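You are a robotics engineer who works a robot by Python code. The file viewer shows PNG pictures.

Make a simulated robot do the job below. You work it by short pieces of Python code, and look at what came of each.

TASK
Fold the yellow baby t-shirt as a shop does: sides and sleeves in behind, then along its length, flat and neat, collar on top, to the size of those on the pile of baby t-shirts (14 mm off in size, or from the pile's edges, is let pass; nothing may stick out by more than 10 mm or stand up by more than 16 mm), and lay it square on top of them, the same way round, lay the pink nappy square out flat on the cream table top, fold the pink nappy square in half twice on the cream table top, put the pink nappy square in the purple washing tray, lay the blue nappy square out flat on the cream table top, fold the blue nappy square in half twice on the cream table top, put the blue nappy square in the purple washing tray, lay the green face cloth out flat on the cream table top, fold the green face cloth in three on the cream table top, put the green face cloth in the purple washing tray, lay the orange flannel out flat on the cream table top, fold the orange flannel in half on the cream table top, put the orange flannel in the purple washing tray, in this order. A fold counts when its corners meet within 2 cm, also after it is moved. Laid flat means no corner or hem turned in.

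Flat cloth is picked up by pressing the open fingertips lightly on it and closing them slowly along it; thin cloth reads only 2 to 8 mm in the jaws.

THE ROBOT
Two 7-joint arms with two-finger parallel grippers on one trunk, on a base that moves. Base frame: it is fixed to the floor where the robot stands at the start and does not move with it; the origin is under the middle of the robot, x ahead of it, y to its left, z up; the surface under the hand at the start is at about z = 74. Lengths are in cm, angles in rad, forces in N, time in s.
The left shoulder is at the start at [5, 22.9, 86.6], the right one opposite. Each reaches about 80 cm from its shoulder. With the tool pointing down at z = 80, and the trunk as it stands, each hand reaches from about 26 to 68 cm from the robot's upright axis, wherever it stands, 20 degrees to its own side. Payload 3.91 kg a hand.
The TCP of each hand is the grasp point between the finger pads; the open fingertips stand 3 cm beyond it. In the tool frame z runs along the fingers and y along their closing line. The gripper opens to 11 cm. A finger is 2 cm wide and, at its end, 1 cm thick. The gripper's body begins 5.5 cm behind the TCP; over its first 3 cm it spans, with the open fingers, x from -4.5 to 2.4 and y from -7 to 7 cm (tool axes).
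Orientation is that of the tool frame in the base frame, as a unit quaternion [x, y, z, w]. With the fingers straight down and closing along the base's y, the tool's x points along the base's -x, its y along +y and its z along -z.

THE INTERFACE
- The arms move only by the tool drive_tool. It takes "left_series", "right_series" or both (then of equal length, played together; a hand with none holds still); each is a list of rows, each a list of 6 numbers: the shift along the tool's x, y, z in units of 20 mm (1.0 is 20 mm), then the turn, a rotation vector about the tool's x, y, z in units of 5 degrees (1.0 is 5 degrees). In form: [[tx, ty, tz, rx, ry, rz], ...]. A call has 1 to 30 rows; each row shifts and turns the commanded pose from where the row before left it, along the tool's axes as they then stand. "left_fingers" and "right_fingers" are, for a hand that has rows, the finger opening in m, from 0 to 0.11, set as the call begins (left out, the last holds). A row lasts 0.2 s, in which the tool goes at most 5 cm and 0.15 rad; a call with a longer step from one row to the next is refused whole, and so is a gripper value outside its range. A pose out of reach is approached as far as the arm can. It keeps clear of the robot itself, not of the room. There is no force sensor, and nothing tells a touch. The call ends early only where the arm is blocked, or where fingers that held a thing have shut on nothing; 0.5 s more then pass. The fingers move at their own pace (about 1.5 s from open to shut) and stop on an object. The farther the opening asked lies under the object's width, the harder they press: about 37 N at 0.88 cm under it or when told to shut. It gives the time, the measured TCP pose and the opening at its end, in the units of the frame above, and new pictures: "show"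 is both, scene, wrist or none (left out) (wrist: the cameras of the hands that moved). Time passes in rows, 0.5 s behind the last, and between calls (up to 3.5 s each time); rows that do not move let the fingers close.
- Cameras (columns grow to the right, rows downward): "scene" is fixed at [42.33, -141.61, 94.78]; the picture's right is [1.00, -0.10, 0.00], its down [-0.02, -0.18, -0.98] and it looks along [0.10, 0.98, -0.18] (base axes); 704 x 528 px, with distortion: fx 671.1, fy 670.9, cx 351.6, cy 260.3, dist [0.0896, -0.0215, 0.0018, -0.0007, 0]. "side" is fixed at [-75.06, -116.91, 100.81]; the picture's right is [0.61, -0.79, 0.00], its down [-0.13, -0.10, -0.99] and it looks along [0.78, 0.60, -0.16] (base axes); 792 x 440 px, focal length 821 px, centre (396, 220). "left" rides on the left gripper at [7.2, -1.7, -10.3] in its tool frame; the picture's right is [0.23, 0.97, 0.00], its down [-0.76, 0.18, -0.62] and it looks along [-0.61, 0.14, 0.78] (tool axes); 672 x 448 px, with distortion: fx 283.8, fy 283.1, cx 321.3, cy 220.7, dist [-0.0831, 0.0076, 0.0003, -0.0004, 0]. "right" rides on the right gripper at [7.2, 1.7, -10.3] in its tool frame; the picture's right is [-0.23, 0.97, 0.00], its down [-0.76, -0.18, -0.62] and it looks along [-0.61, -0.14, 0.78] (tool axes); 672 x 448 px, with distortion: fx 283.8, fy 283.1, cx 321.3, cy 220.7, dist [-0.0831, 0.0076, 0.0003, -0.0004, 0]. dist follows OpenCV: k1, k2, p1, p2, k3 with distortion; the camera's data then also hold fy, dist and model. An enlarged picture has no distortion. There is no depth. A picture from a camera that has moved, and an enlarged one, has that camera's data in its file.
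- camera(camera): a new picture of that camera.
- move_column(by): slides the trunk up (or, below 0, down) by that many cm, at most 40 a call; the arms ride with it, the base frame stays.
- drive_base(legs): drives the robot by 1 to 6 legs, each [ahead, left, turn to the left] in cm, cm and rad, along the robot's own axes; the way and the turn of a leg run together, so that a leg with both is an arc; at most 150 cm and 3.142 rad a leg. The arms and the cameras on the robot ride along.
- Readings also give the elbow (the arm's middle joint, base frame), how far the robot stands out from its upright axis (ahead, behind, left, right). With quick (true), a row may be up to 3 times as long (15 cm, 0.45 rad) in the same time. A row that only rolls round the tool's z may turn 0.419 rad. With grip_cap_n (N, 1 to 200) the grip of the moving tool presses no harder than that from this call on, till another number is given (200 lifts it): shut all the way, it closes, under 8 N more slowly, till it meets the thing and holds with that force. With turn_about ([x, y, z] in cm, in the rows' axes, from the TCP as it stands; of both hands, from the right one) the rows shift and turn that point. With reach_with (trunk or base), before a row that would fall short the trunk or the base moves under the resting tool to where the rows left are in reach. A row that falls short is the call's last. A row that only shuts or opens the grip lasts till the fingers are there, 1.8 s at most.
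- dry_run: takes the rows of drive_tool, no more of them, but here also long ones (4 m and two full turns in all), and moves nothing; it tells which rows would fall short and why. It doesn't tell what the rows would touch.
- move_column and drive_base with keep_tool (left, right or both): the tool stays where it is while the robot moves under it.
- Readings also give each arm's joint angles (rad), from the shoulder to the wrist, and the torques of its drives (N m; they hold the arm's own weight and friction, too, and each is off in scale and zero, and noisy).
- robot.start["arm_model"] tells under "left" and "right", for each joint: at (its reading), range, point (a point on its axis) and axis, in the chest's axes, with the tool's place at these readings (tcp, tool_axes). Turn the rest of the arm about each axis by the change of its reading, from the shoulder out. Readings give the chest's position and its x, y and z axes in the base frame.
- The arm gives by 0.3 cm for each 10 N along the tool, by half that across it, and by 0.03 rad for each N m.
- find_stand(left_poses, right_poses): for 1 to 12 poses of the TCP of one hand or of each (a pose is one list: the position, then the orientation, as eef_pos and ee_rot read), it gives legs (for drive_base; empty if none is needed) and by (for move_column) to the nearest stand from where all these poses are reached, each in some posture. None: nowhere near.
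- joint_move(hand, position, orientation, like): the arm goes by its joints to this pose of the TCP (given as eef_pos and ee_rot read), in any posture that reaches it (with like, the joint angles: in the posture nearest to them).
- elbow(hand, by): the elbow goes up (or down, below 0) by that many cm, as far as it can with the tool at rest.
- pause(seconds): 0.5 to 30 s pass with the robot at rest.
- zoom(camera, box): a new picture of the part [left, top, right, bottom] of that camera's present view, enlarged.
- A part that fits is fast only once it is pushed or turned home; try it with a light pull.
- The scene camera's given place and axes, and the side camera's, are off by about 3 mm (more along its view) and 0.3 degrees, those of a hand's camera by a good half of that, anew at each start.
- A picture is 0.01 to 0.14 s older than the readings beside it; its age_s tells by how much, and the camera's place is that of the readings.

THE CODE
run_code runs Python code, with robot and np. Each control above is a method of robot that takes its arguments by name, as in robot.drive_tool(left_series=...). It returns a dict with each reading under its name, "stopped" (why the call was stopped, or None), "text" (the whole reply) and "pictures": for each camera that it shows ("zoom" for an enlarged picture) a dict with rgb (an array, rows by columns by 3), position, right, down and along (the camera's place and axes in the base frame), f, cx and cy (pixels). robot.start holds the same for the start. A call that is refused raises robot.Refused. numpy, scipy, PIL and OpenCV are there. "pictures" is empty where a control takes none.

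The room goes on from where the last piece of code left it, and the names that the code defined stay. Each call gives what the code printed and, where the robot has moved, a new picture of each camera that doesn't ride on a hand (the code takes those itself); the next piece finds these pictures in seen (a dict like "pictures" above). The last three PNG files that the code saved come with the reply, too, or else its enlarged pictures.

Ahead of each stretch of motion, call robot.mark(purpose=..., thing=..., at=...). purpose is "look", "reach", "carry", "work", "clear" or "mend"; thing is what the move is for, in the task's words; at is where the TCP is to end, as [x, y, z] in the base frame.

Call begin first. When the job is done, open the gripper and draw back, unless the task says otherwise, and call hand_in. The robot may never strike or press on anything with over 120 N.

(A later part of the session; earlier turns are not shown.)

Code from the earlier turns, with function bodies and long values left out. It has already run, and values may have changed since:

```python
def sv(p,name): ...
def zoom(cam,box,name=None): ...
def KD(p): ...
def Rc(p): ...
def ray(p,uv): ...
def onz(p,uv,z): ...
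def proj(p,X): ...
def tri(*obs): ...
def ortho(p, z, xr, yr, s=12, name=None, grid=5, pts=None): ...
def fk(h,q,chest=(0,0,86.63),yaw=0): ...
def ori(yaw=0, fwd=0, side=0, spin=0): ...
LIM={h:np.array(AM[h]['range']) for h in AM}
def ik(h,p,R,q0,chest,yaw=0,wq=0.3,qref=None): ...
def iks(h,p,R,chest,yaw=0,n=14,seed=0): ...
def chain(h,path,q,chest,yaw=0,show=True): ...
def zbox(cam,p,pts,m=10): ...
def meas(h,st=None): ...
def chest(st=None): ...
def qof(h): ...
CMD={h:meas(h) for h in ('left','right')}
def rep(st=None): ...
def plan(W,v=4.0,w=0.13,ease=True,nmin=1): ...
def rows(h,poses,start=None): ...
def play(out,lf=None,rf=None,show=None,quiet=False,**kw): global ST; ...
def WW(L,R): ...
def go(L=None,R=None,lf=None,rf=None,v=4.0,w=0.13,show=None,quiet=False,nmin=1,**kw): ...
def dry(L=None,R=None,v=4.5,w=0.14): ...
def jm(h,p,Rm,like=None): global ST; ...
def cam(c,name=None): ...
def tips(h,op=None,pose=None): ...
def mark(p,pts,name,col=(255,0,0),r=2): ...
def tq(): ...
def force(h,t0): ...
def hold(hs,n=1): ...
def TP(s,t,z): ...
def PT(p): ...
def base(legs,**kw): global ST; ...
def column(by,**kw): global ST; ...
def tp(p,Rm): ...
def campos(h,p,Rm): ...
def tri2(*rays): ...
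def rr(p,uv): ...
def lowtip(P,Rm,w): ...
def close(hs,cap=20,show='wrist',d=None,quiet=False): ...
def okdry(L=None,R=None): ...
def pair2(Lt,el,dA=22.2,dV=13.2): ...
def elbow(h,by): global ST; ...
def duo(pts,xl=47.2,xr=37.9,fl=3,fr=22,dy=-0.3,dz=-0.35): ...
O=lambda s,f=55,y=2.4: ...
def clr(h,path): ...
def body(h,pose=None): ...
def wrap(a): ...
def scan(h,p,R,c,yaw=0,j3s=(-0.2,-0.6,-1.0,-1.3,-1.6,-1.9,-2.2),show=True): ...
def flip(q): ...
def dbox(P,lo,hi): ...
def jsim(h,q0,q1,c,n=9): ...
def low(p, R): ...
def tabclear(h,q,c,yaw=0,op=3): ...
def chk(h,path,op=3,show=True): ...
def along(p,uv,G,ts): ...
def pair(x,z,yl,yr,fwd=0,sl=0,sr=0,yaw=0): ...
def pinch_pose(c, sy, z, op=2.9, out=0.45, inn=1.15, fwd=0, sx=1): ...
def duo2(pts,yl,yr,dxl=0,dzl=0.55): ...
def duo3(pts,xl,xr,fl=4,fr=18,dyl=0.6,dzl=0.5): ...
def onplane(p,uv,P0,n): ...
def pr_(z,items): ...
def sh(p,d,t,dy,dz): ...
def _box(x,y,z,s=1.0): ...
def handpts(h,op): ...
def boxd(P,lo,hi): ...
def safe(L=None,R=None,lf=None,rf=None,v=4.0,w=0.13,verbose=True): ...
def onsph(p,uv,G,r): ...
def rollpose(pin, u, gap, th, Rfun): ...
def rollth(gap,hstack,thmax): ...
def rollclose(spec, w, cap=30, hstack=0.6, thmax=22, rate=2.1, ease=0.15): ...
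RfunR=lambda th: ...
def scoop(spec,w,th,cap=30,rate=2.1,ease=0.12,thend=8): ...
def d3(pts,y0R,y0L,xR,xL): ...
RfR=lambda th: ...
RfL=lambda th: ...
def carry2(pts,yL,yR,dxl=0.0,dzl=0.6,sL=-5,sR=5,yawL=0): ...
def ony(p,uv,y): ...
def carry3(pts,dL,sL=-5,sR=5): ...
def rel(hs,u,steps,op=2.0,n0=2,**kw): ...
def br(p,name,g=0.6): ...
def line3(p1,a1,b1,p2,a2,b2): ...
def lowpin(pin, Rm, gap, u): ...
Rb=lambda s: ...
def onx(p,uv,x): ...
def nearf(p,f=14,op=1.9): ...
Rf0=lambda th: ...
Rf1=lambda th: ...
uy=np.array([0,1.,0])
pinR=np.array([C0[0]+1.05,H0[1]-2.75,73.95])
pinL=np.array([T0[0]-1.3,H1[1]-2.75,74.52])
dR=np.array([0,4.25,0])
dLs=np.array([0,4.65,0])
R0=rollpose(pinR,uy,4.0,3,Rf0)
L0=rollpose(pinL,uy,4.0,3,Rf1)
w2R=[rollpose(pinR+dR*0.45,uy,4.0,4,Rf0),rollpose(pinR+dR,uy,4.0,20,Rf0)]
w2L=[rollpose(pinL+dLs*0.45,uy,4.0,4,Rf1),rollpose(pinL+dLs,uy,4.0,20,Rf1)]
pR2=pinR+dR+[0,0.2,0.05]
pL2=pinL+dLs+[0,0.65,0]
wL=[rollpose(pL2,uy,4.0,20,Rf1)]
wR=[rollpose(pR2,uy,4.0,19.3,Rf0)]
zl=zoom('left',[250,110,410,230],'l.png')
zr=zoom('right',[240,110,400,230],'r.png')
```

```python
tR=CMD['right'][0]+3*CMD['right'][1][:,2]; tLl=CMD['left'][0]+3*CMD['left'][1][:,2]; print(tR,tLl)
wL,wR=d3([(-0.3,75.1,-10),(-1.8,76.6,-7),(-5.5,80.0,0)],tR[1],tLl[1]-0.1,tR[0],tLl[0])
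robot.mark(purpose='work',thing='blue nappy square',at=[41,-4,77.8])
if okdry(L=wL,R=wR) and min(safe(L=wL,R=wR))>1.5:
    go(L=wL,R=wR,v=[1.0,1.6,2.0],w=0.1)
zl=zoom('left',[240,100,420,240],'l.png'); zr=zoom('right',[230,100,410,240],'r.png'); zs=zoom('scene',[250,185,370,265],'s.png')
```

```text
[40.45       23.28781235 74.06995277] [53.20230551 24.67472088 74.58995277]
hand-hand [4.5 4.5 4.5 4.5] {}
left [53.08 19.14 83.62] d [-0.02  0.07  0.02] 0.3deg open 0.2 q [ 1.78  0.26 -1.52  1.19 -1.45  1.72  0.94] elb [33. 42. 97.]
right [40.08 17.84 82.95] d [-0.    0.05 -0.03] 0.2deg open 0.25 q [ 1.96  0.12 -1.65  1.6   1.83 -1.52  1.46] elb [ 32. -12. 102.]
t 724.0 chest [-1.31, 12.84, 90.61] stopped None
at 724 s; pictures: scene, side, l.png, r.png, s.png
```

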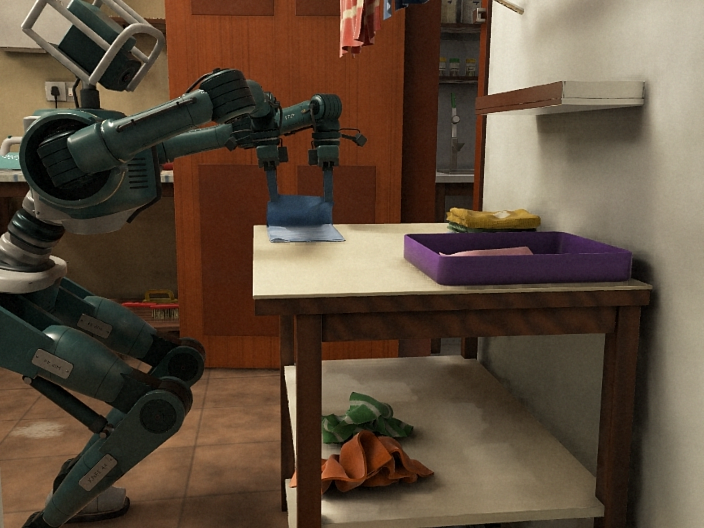

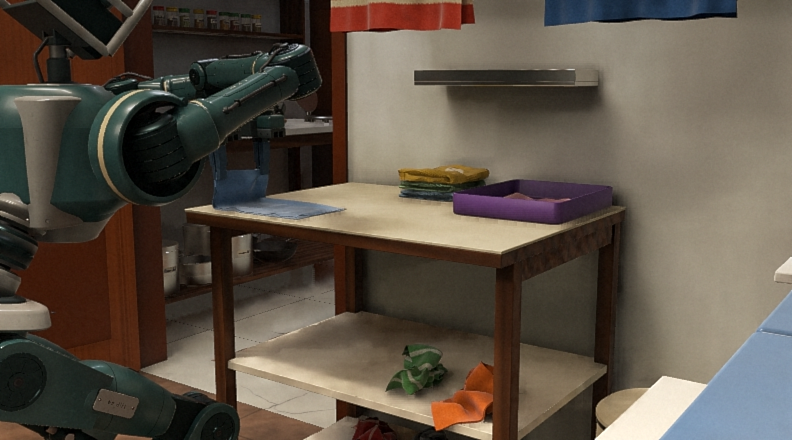

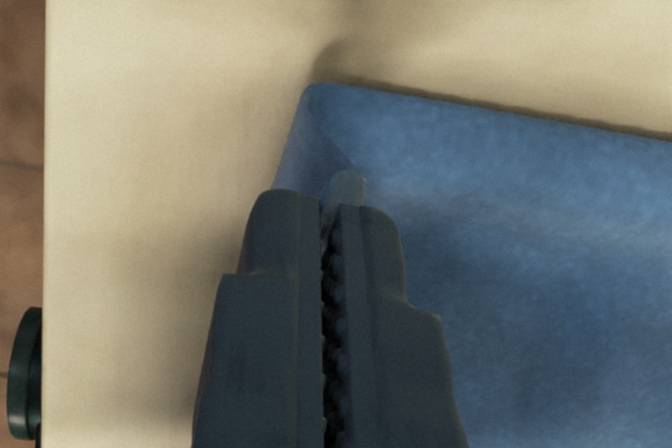

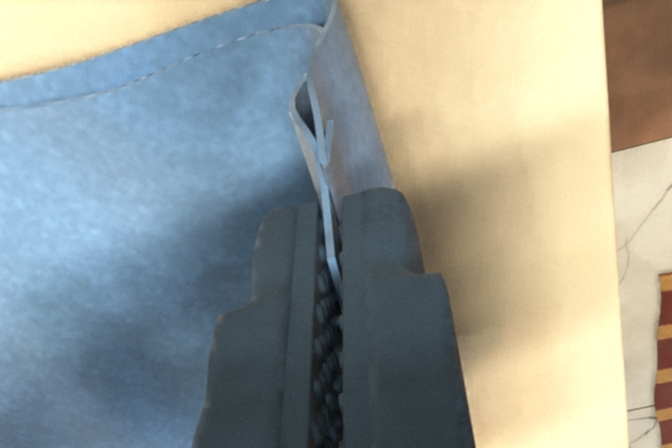

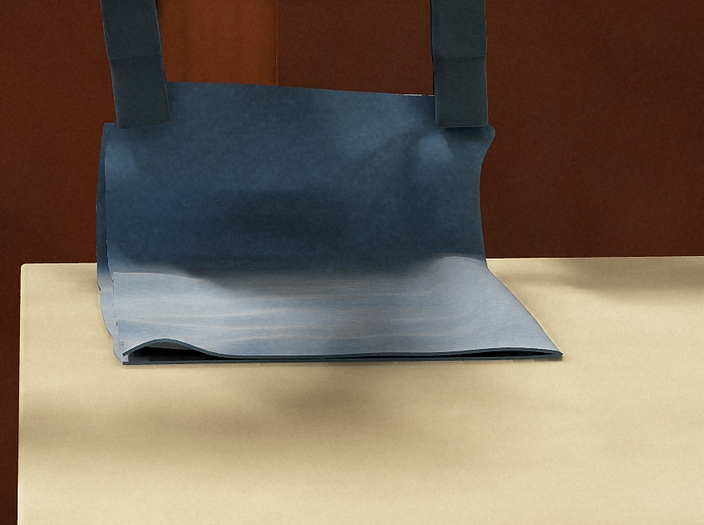

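```python
c,y=chest()
for dyb in (-17,-19):
  for h,tip,Rm in [('left',(53.6,-3.4,75.6),ori(spin=180,fwd=2,side=30)),('right',(41.0,-4.3,75.0),ori(spin=0,fwd=7,side=30))]:
    p,R=tp(tip,Rm); q,e,a,pts=ik(h,p,R,qof(h),c+[0,dyb,0],y); print(dyb,h,q.round(2),round(e,2),round(a,2),pts[3].round(0),pts[5].round(0))
print(LIM['left'].round(2).tolist())
pl=cam('left','l.png'); pr=cam('right','r.png')
```

```text
-17 left [ 1.79 -0.32 -1.97  0.61 -1.44  1.86  0.82] 0.02 0.03 [32.  7. 96.] [ 53. -14.  95.]
-17 right [ 1.65  0.64 -1.56  1.98  1.65 -1.07  1.38] 0.0 0.0 [ 30. -44.  93.] [ 38. -15.  94.]
-19 left [ 1.84 -0.24 -2.02  0.74 -1.38  1.82  0.85] 0.01 0.01 [33.  8. 98.] [ 53. -14.  95.]
-19 right [ 1.65  0.57 -1.56  1.95  1.63 -1.06  1.42] 0.0 0.0 [ 31. -44.  93.] [ 38. -15.  94.]
[[-1.15, 2.97], [-0.4, 2.57], [-2.57, 2.57], [0.03, 2.51], [-2.86, 2.86], [-2.01, 2.01], [-3.0, 3.0]]
at 724 s; pictures: l.png, r.png
```

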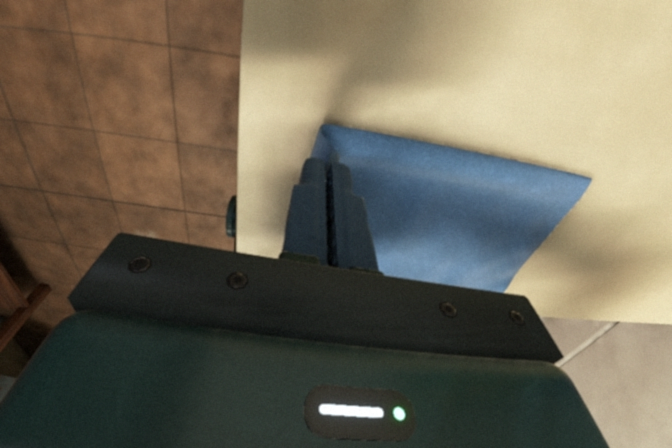

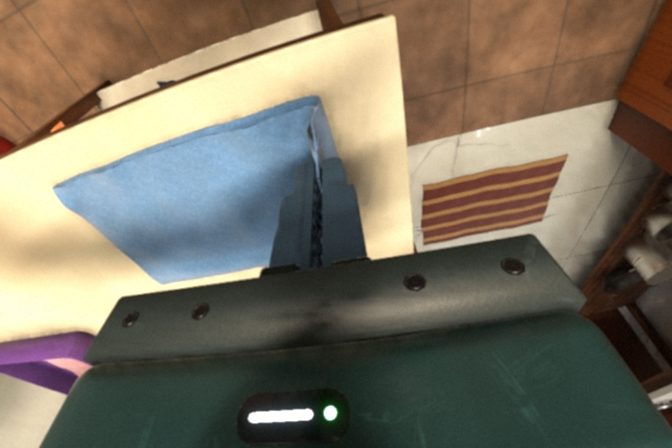

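```python
print('A',onz(pr,(55,190),73.95),'T',onz(pl,(591,179),74.8),onz(pr,(165,283),74.0))
wL,wR=d3([(-6.0,80.9,8)],tR[1],tLl[1]-0.1,tR[0],tLl[0])
go(L=wL,R=wR,v=1.5,w=0.08,quiet=True)
base([[0.9,-18.2,0]])
wL,wR=d3([(-25.0,79.2,18),(-25.9,77.0,27)],tR[1],tLl[1]-0.3,tR[0]+0.5,tLl[0]+0.55)
if okdry(L=wL,R=wR) and min(safe(L=wL,R=wR))>1.5: go(L=wL,R=wR,v=1.4,w=0.1)
pl=cam('left','l.png'); pr=cam('right','r.png'); zs=zoom('scene',[250,195,370,265],'s.png')
```

```text
A [40.41201555 -5.6419425  73.95      ] T [55.28269796 -3.67711963 74.8       ] [55.51629952 -4.78392146 74.        ]
[-0.19, -5.39, -0.004] [64.0, 30.0, 32.0, 33.0]
left [53.93 -0.22 84.44] d [0. 0. 0.] 0.0deg open 0.2 q [ 1.82  0.16 -1.57  1.1  -1.48  1.81  0.92] elb [35. 20. 98.]
right [40.91 -1.54 83.75] d [0. 0. 0.] 0.0deg open 0.25 q [ 1.95  0.23 -1.62  1.69  1.83 -1.42  1.47] elb [ 33. -34. 102.]
t 727.2 chest [-0.4, -5.54, 90.75] stopped None
hand-hand [4.6 4.6 4.6 4.6] {'washing1': np.float64(3.6)}
left [53.61 -2.88 80.3 ] d [-0.04  0.01  0.03] 0.2deg open 0.2 q [ 1.84 -0.11 -1.86  0.9  -1.47  1.86  0.92] elb [34. 12. 98.]
right [40.55 -4.   79.65] d [-0.03 -0.04 -0.  ] 0.3deg open 0.25 q [ 1.77  0.51 -1.6   1.94  1.69 -1.09  1.48] elb [ 32. -42.  96.]
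t 728.7 chest [-0.41, -5.57, 90.78] stopped None
at 729 s; pictures: scene, side, l.png, r.png, s.png
```

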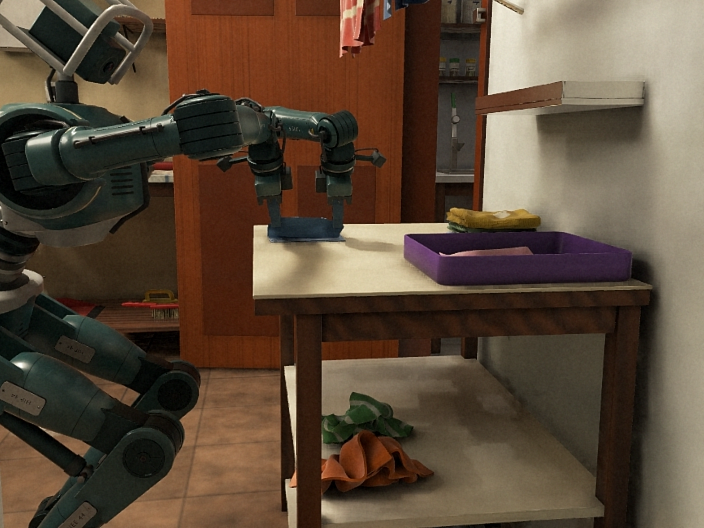

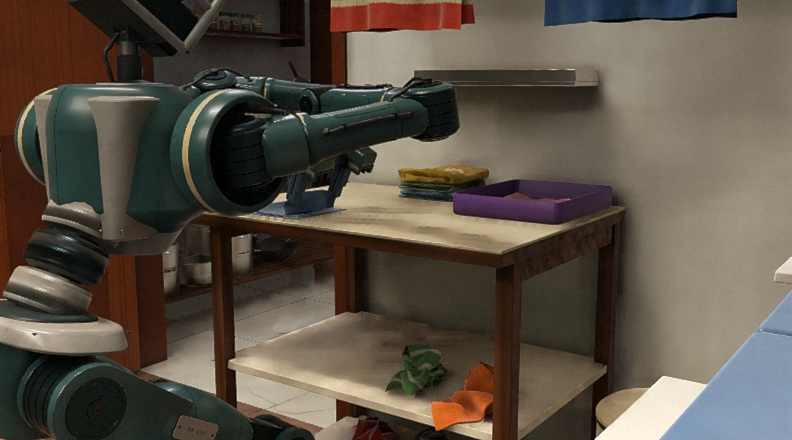

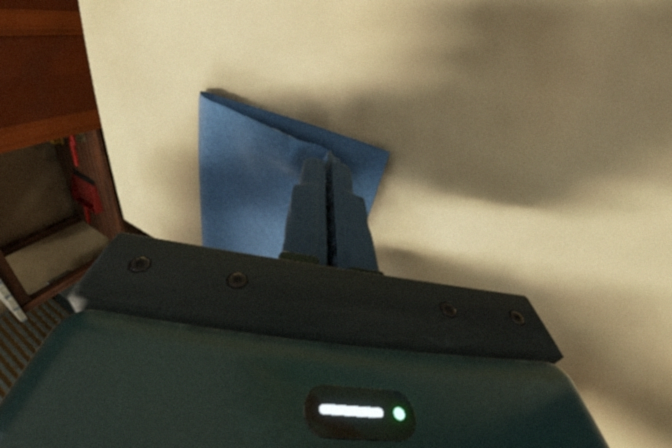

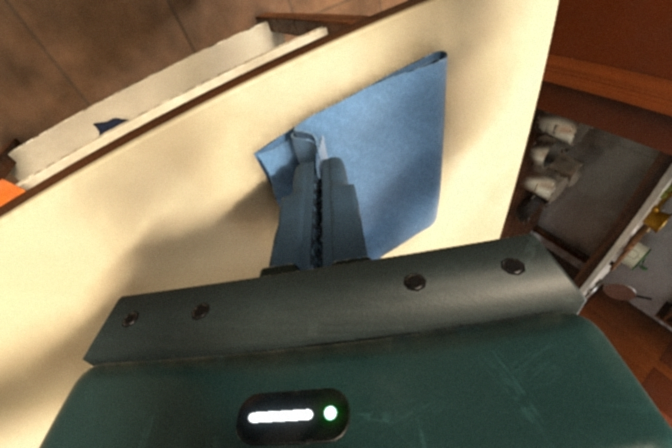

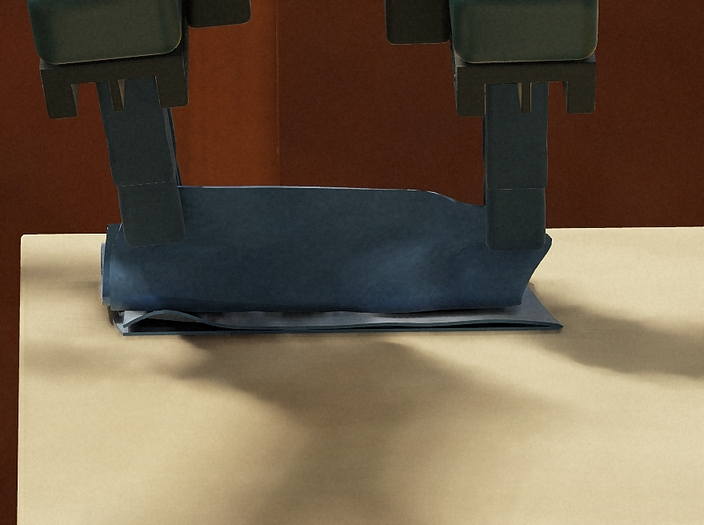

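```python
zr=zoom('right',[230,100,380,200],'r.png')
A0=onz(pr,(255,153),73.95); F0=onz(pr,(446,55),74.4); T0=onz(pl,(389,151),74.9); F1=onz(pl,(202,94),75.3); print(A0,F0,T0,F1)
zd=zoom('side',[250,170,360,230],'d.png')
```

```text
[39.74058362 -5.1479533  73.95      ] [38.91094876  8.70006866 74.4       ] [55.35198153 -4.0588761  74.9       ] [54.47512261  9.29092622 75.3       ]
at 729 s; pictures: r.png, d.png
```

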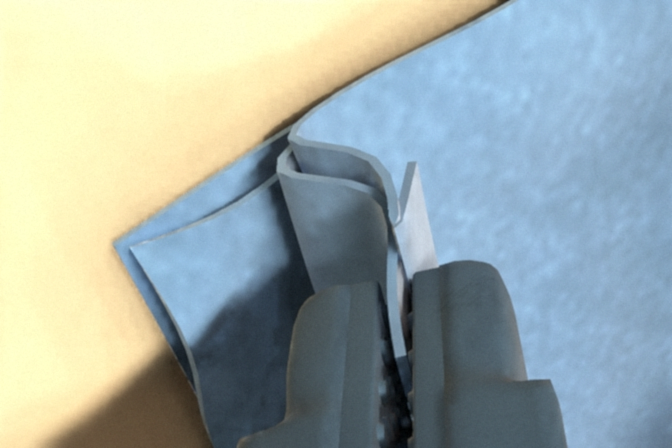

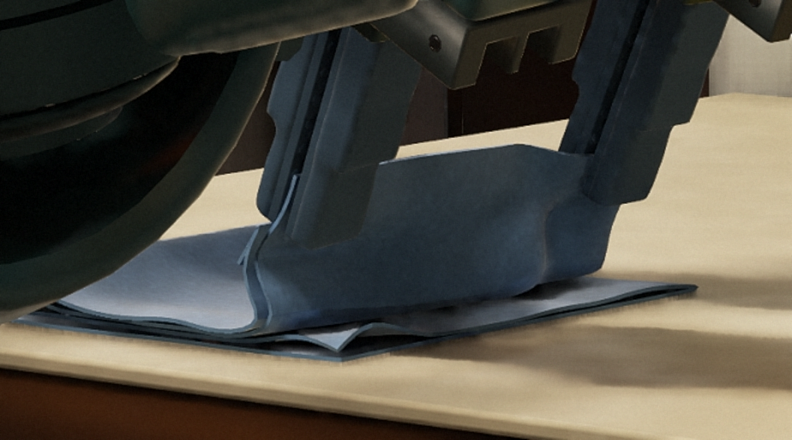

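```python
def d4(pts,xR,xL,dyl=0.9,dzl=0.55):
    wL=[tp((xL,y+dyl,z+dzl),ori(spin=180,fwd=2,side=sl)) for y,z,sl,sr in pts]; wR=[tp((xR,y,z),ori(spin=0,fwd=7,side=sr)) for y,z,sl,sr in pts]
    return wL,wR
up=[(-0.3,78.8,16,22),(5,83.0,2,15),(10,86.0,-3,12),(13.5,86.6,-3,12)]
dn=[(10,85.0,-3,12),(4,81.6,5,15),(-0.6,77.5,18,22),(-2.2,76.1,26,27)]
wL,wR=d4(up,40.6,53.4); w2L,w2R=d4(dn,41.0,53.8)
print(okdry(L=wL+w2L,R=wR+w2R),safe(L=wL+w2L,R=wR+w2R))
```

```text
hand-hand [4.6 4.5 4.6 4.5 4.6 4.6 4.6 4.6 4.5 4.6 4.5 4.6 4.6] {'washing1': np.float64(1.7)}
True (np.float64(4.540829245998961), np.float64(1.6587960858348652))
at 729 s; pictures: scene, side
```

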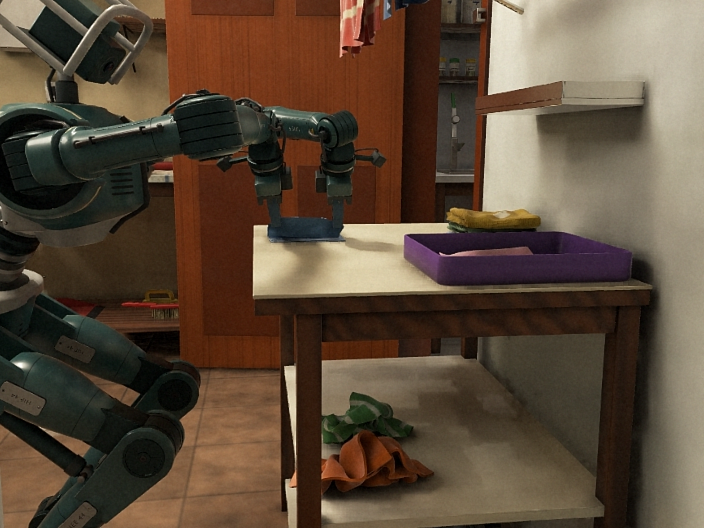

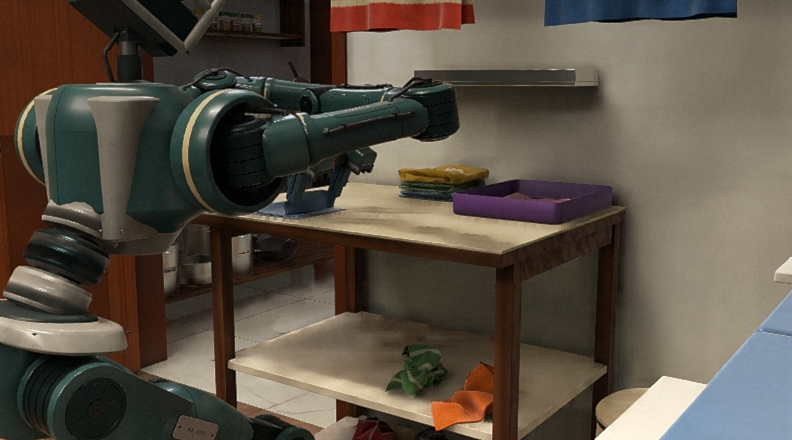

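```python
up=[(-0.3,78.6,14,22),(5,82.8,-4,15),(10,86.0,-6,12),(13.5,86.6,-4,12)]
wL,wR=d4(up,40.6,53.4)
s=safe(L=wL,R=wR)
if okdry(L=wL,R=wR) and min(s)>2:
    robot.mark(purpose='mend',thing='blue nappy square',at=list(wR[-1][0]))
    go(L=wL,R=wR,v=2.2,w=0.11)
pl=cam('left','l.png'); pr=cam('right','r.png'); zd=zoom('side',[215,130,375,230],'d.png')
```

```text
hand-hand [4.6 4.5 4.5 4.6 4.5 4.5 4.5 4.6] {'washing1': np.float64(2.8)}
left [53.19 14.67 90.2 ] d [-0.11  0.06  0.06] 0.5deg open 0.2 q [ 1.95  0.6  -1.58  1.28 -1.29  1.78  0.71] elb [ 30.  33. 100.]
right [40.3  12.91 89.56] d [0.07 0.03 0.05] 0.3deg open 0.25 q [ 2.   -0.21 -1.51  1.17  1.89 -1.48  1.44] elb [ 32. -20. 103.]
t 731.2 chest [-0.4, -5.58, 90.7] stopped None
at 732 s; pictures: scene, side, l.png, r.png, d.png
```

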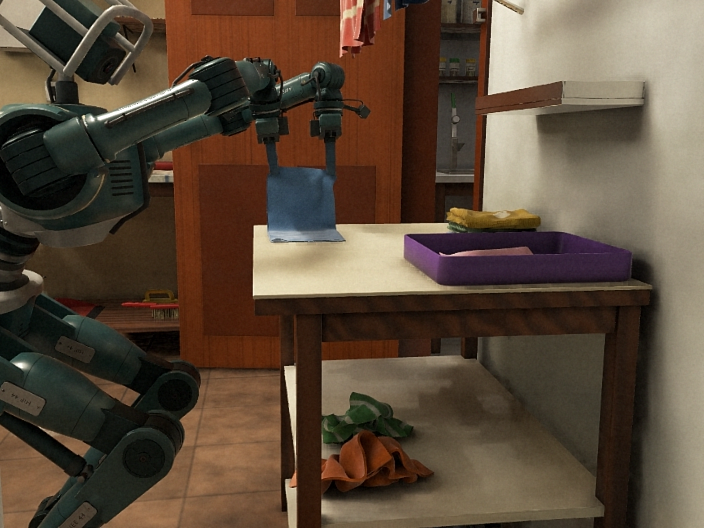

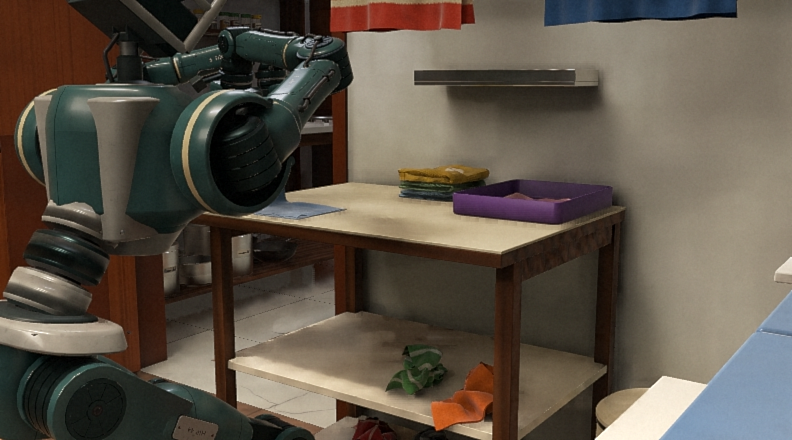

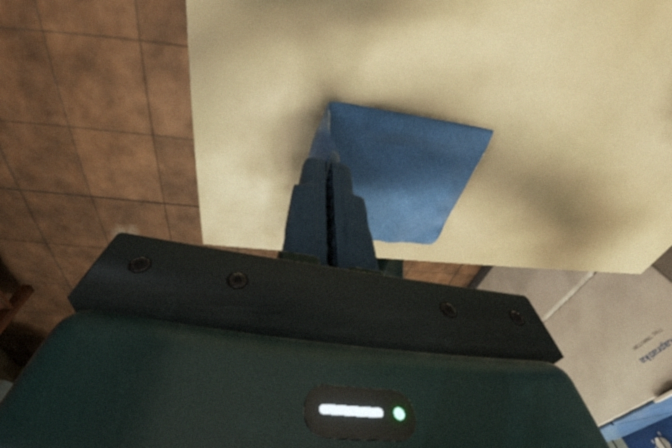

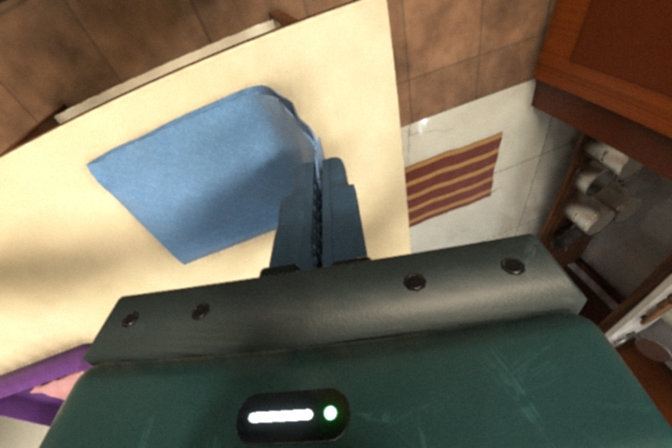

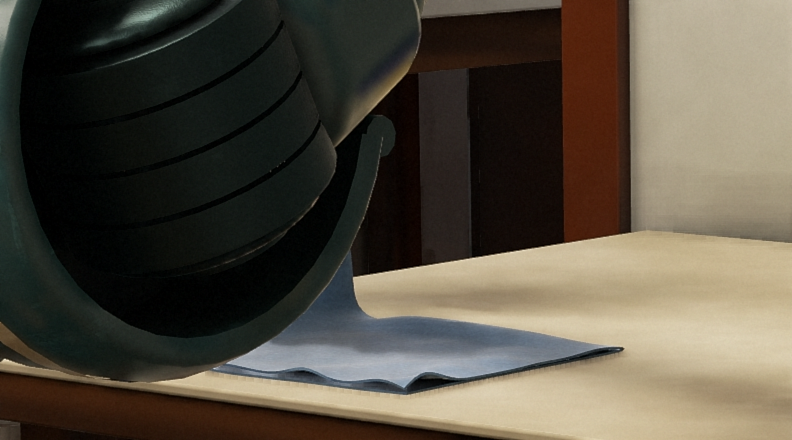

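```python
dn=[(10,84.8,-6,12),(4,81.0,0,15),(-0.4,77.3,17,22),(-2.1,75.9,27,28)]
w2L,w2R=d4(dn,41.1,53.95,dyl=1.1)
s=safe(L=w2L,R=w2R)
if okdry(L=w2L,R=w2R) and min(s)>2:
    robot.mark(purpose='work',thing='blue nappy square',at=list(w2R[-1][0]))
    go(L=w2L,R=w2R,v=[2.2,2.2,1.8,1.2],w=0.11)
pl=cam('left','l.png'); pr=cam('right','r.png'); zd=zoom('side',[235,170,360,235],'d.png')
```

```text
hand-hand [4.6 4.6 4.6 4.6 4.6 4.6 4.6 4.6] {'washing1': np.float64(3.0)}
left [53.83 -2.33 79.08] d [-0.02  0.03 -0.04] 0.1deg open 0.2 q [ 1.82 -0.09 -1.87  0.92 -1.48  1.85  0.92] elb [35. 12. 98.]
right [40.75 -3.51 78.51] d [ 0.02 -0.01 -0.02] 0.4deg open 0.25 q [ 1.74  0.5  -1.62  1.94  1.66 -1.06  1.48] elb [ 32. -42.  96.]
t 734.7 chest [-0.41, -5.57, 90.79] stopped None
at 735 s; pictures: scene, side, l.png, r.png, d.png
```

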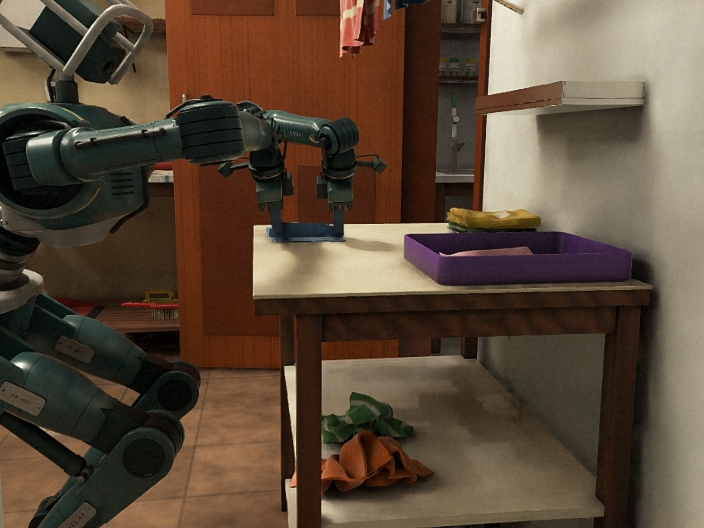

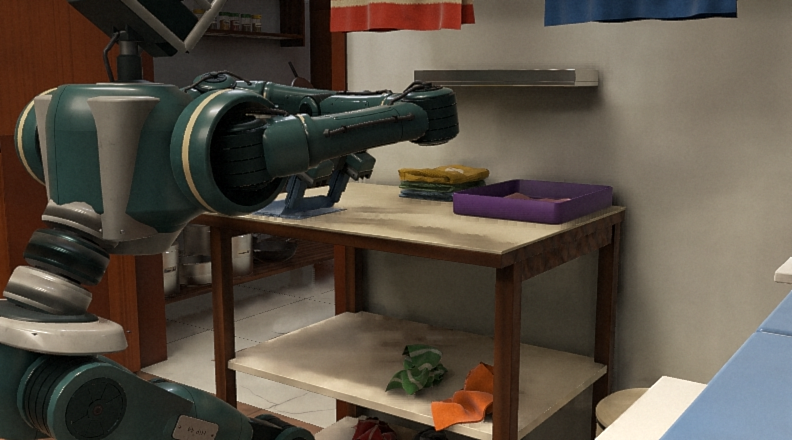

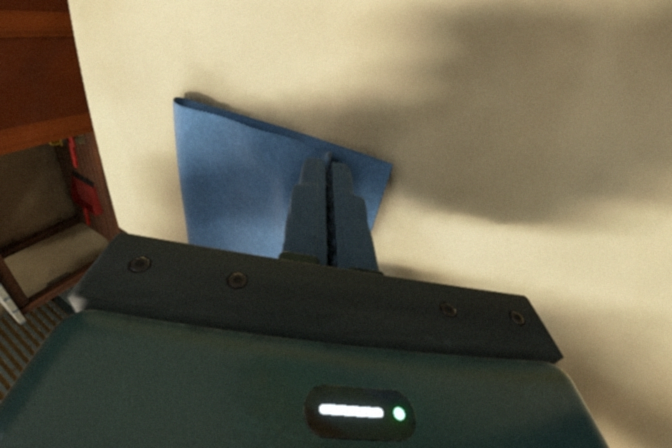

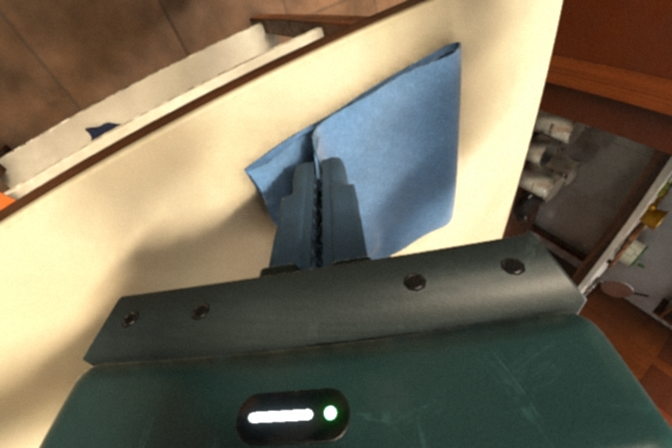

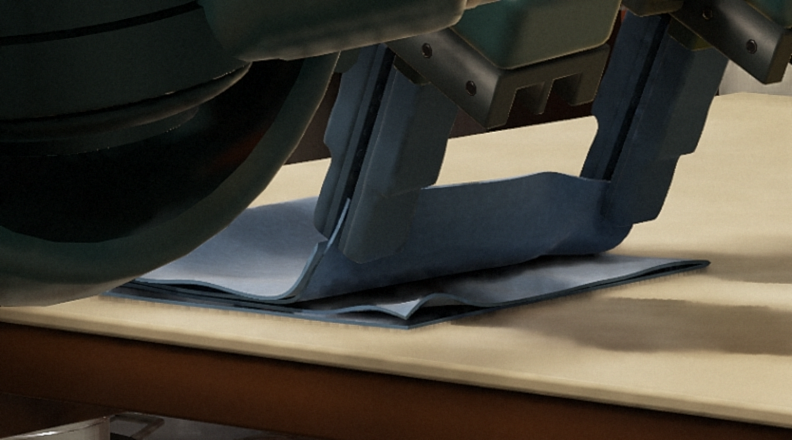

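```python
A0=onz(pr,(245,169),73.95); F0=onz(pr,(459,45),74.4); T0=onz(pl,(392,164),74.9); F1=onz(pl,(175,101),75.3); print(A0,F0,T0,F1)
RfL_=ori(spin=180,fwd=2,side=29); RfR_=ori(spin=0,fwd=7,side=30)
fR=np.array([A0[0]+1.3,A0[1]+1.55,75.2]); fL=np.array([T0[0]-1.35,T0[1]+1.45,75.85]); print(fR,fL)
w2L=[tp(fL+[0,-0.5,0.45],RfL_),tp(fL+[0,-1.7,0.85],RfL_),tp(fL+[0,-1.9,3.4],ori(spin=180,fwd=2,side=20))]
w2R=[tp(fR+[0,-0.5,0.45],RfR_),tp(fR+[0,-1.7,0.85],RfR_),tp(fR+[0,-1.9,3.4],ori(spin=0,fwd=7,side=20))]
if okdry(L=[tp(fL,RfL_)]+w2L,R=[tp(fR,RfR_)]+w2R):
    go(L=[tp(fL,RfL_)],R=[tp(fR,RfR_)],v=0.8,w=0.06)
    robot.mark(purpose='clear',thing='blue nappy square',at=list(w2R[-1][0]))
    go(L=w2L,R=w2R,lf=1.9,rf=1.9,v=[0.3,0.7,1.6],w=0.08,grip_cap_n=200)
pl=cam('left'); pr=cam('right'); zl=zoom('left',[160,40,430,220],'l.png'); zr=zoom('right',[200,20,470,200],'r.png'); zs=zoom('scene',[250,195,370,265],'s.png')
```

```text
[39.88306324 -5.56065031 73.95      ] [38.41266015  9.35103764 74.4       ] [55.41895512 -4.0535114  74.9       ] [54.01946022 11.17269136 75.3       ]
[41.18306324 -4.01065031 75.2       ] [54.06895512 -2.6035114  75.85      ]
left [53.97 -4.04 78.51] d [0.01 0.02 0.04] 0.2deg open 0.2 q [ 1.8  -0.18 -1.88  0.81 -1.5   1.86  0.9 ] elb [34. 10. 97.]
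right [40.89 -5.53 77.84] d [ 0.07 -0.03  0.06] 0.2deg open 0.25 q [ 1.71  0.59 -1.61  1.98  1.65 -1.02  1.43] elb [ 31. -44.  94.]
t 735.7 chest [-0.4, -5.59, 90.79] stopped None
left [53.95 -5.58 82.09] d [-0.01 -0.05  0.02] 0.2deg open 1.88 q [ 1.86 -0.14 -1.78  0.81 -1.43  1.84  0.89] elb [34. 11. 99.]
right [40.84 -6.95 81.42] d [ 0.02 -0.02  0.02] 0.2deg open 1.85 q [ 1.85  0.53 -1.61  1.92  1.77 -1.22  1.42] elb [ 31. -43.  98.]
t 738.2 chest [-0.41, -5.6, 90.69] stopped None
at 738 s; pictures: scene, side, l.png, r.png, s.png
```

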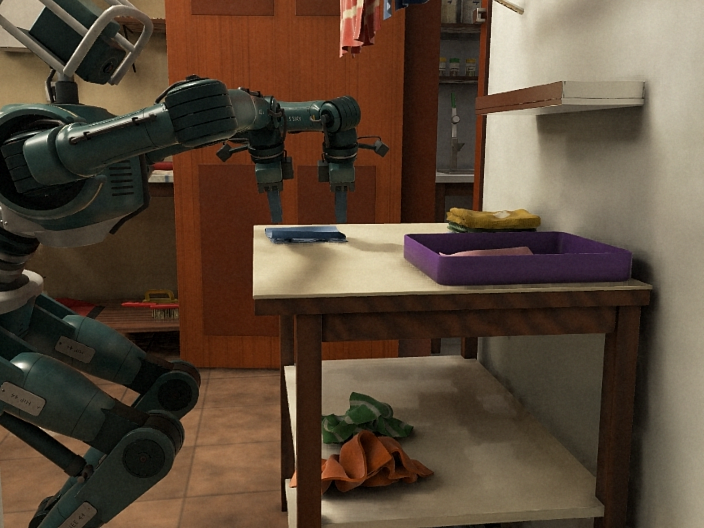

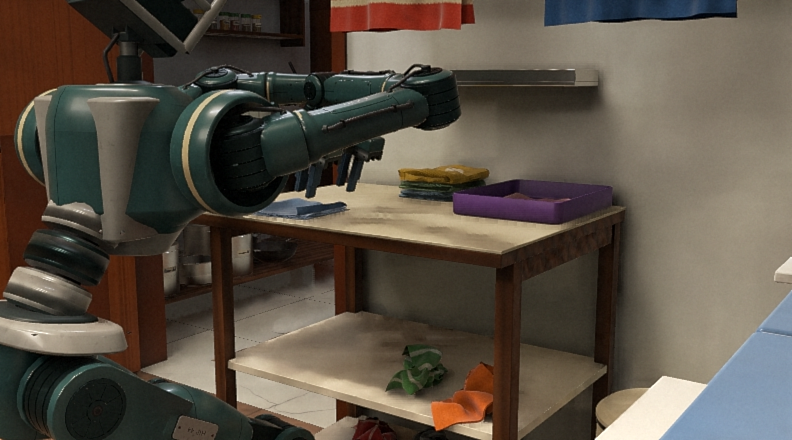

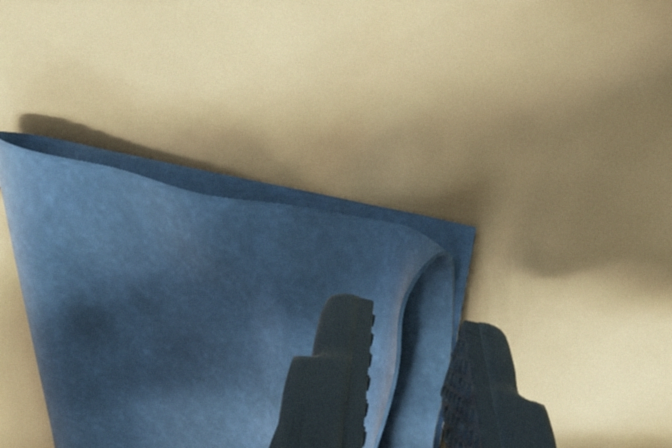

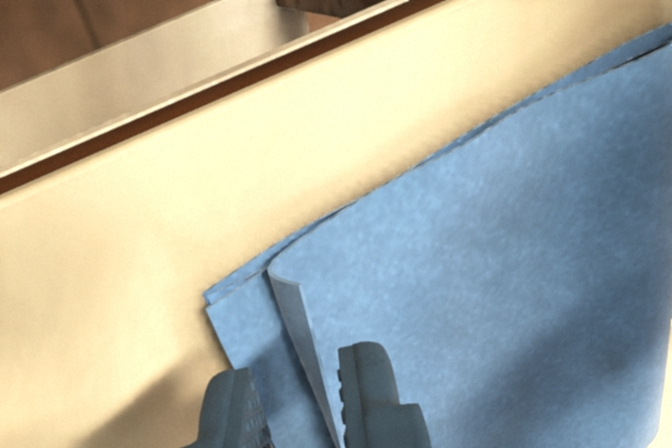

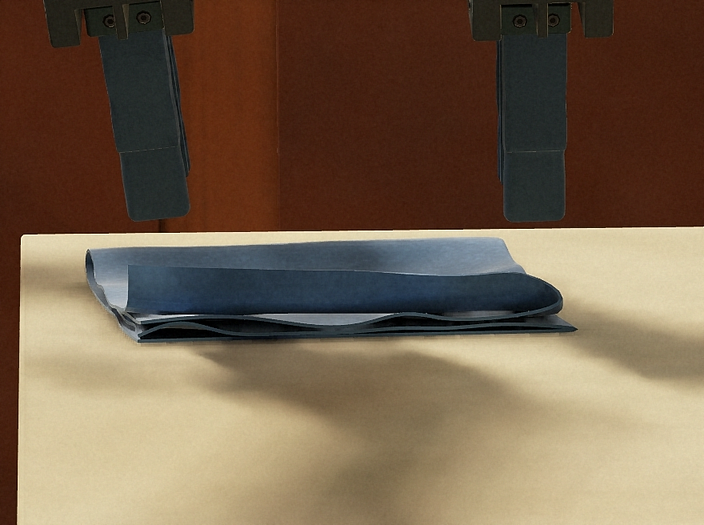

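```python
zd=zoom('side',[275,190,355,225],'d.png'); zs2=zoom('scene',[260,222,300,250],'s.png')
pr_(zr,[('A',(203,293),73.9),('B',(207,307),74.3),('base of curl',(268,268),74.7),('D top',(299,282),75.8)])
print(tri((zr,(299,282)),(zs,(128,265))))
pr_(zl,[('T',(475,228),74.9),('upper crease end',(447,253),75.5),('curl',(405,300),76.4)])
```

```text
A [40.42 -6.89 73.9 ]
B [40.64 -6.96 74.3 ]
base of curl [40.08 -5.13 74.7 ]
D top [40.22 -4.69 75.8 ]
(array([39.62, -4.95, 76.67]), [0.13, 0.13])
T [55.73 -4.69 74.9 ]
upper crease end [55.05 -4.25 75.5 ]
curl [53.78 -3.67 76.4 ]
at 738 s; pictures: d.png, s.png
```

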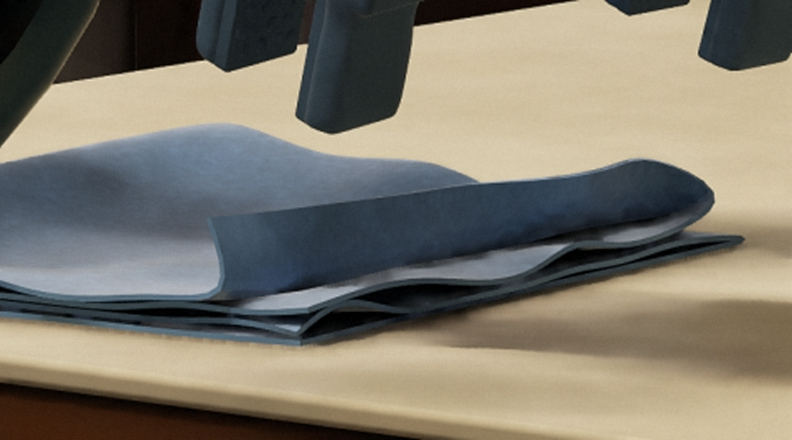

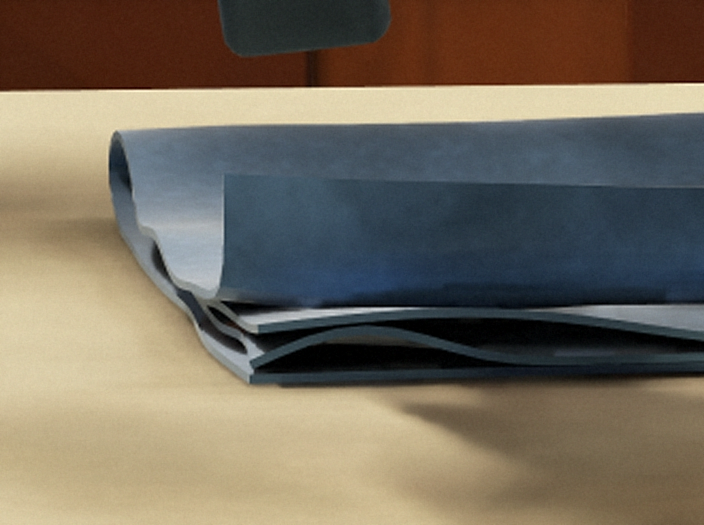

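```python
robot.mark(purpose='work',thing='blue nappy square',at=[41,-5,77.4])
def sidef(h,p,s=14,op=1.9):
    Rm=ori(spin=180,fwd=2,side=s) if h=='left' else ori(spin=0,fwd=3,side=s); a=Rm[:,1]*np.sign(Rm[:,1]@np.array([0,1.,0]))
    return tp(np.array(p,float)+a*(op/2+0.6),Rm)
wR=[sidef('right',p,s) for p,s in [((41.2,-4.6,78.0),17),((41.3,-2.7,76.8),14),((41.3,-3.0,75.55),14),((41.3,-5.6,75.25),14),((41.3,-5.6,74.15),10)]]
wL=[sidef('left',p,s) for p,s in [((53.7,-3.0,78.6),17),((53.6,-1.1,77.4),14),((53.6,-1.4,76.1),14),((53.6,-3.9,75.85),14),((53.6,-3.9,74.75),10)]]
w2R=[sidef('right',(41.3,-5.6,77.6),12)]; w2L=[sidef('left',(53.6,-3.9,78.2),12)]
s=safe(L=wL+w2L,R=wR+w2R)
if okdry(L=wL+w2L,R=wR+w2R) and min(s)>1.5:
    go(L=wL,R=wR,v=[2.0,1.4,1.0,0.9,0.5],w=0.1)
    zd0=zoom('side',[275,190,355,225],'d0.png')
    go(L=w2L,R=w2R,v=1.2)
zd=zoom('side',[275,190,355,225],'d.png'); zs=zoom('scene',[255,215,355,255],'s.png')
```

```text
hand-hand [4.  3.5 3.5 3.5 3.5] {'washing1': np.float64(5.7)}
left [53.53 -2.97 78.17] d [ 0.03 -0.08  0.2 ] 0.2deg open 1.88 q [ 1.79  0.08 -1.74  1.1  -1.43  1.67  0.98] elb [35. 18. 97.]
right [41.07 -4.65 77.42] d [-0.07 -0.06  0.05] 0.2deg open 1.85 q [ 1.83  0.35 -1.69  1.78  1.78 -1.31  1.42] elb [ 33. -37.  98.]
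t 740.9 chest [-0.44, -5.6, 90.7] stopped None
left [53.49 -3.06 81.42] d [-0.01 -0.05 -0.03] 0.1deg open 1.88 q [ 1.85  0.05 -1.73  1.05 -1.41  1.74  0.96] elb [35. 17. 99.]
right [41.1  -4.77 80.85] d [-0.04 -0.06 -0.  ] 0.2deg open 1.85 q [ 1.86  0.37 -1.63  1.78  1.83 -1.35  1.4 ] elb [ 33. -38.  99.]
t 742.1 chest [-0.42, -5.61, 90.69] stopped None
at 742 s; pictures: scene, side, d0.png, d.png, s.png
```

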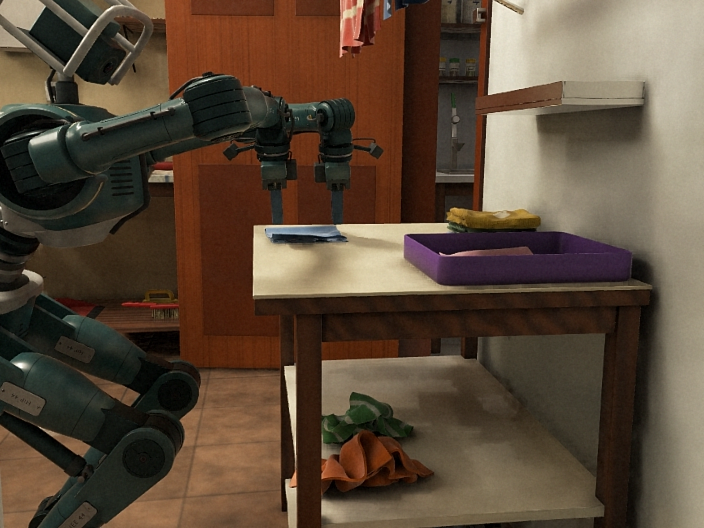

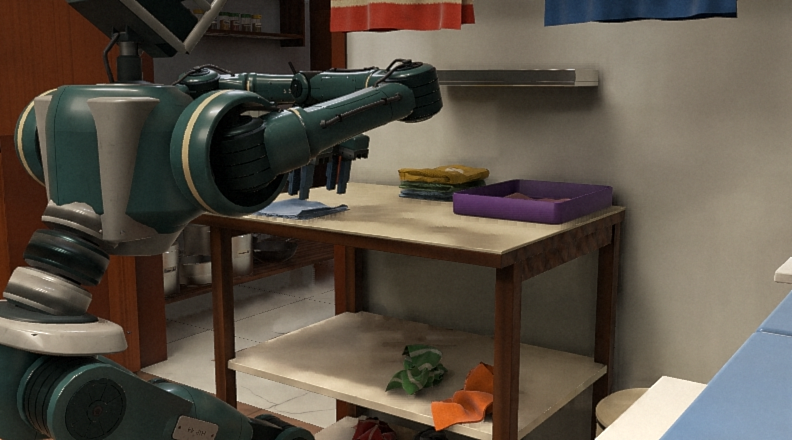

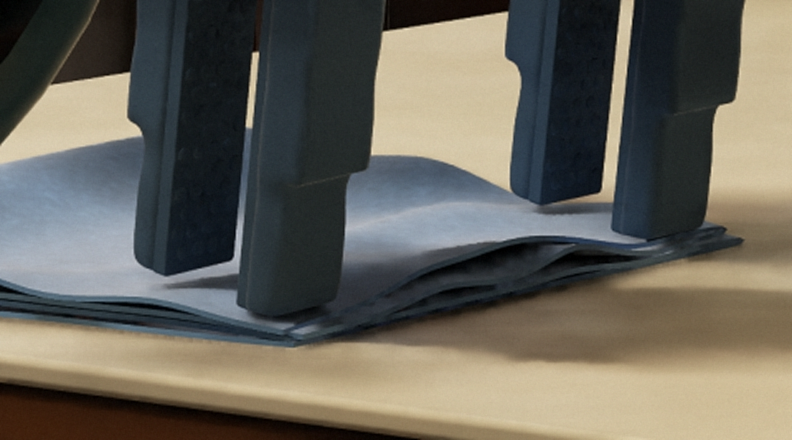

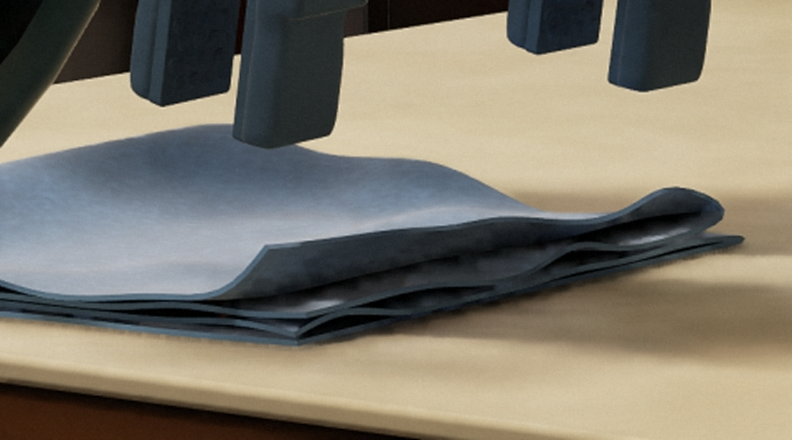

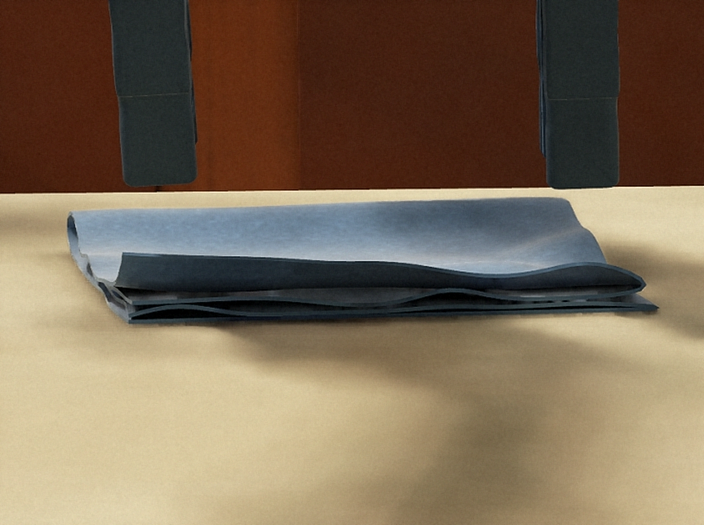

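```python
Rq=ori(spin=0,fwd=2,side=0); op=3.2
def ctr(ypad,z): return tp((41.3,ypad+op/2,z),Rq)
w1=[ctr(-5.55,76.7),ctr(-5.75,75.6),ctr(-6.25,74.9),ctr(-6.45,74.4),ctr(-6.45,74.05)]
if okdry(R=w1):
    robot.mark(purpose='mend',thing='blue nappy square',at=list(w1[-1][0]))
    go(R=w1,rf=op,v=[0.6,0.7,0.6,0.5,0.4],w=0.08,grip_cap_n=200)
    zd0=zoom('side',[275,190,335,225],'d0.png')
    play(hold(['right'],2),rf=2.6)
    zd=zoom('side',[275,190,335,225],'d.png'); zr=zoom('right',[240,110,420,230],'r.png')
```

```text
left [53.48 -3.03 81.46] d [-0.02 -0.02  0.01] 0.1deg open 1.88 q [ 1.85  0.05 -1.73  1.05 -1.41  1.74  0.96] elb [35. 17. 99.]
right [41.21 -4.87 77.13] d [ 0.01 -0.02  0.08] 0.2deg open 3.16 q [ 1.86  0.24 -1.74  1.7   1.81 -1.44  1.42] elb [ 34. -34.  99.]
t 744.2 chest [-0.42, -5.59, 90.74] stopped None
left [53.48 -3.03 81.45] d [-0.02 -0.02 -0.  ] 0.1deg open 1.88 q [ 1.85  0.05 -1.73  1.05 -1.41  1.74  0.96] elb [35. 17. 99.]
right [41.21 -4.88 77.14] d [ 0.01 -0.03  0.09] 0.2deg open 2.58 q [ 1.87  0.24 -1.74  1.7   1.81 -1.44  1.42] elb [ 34. -34.  99.]
t 745.0 chest [-0.41, -5.59, 90.73] stopped None
at 745 s; pictures: scene, side, d0.png, d.png, r.png
```

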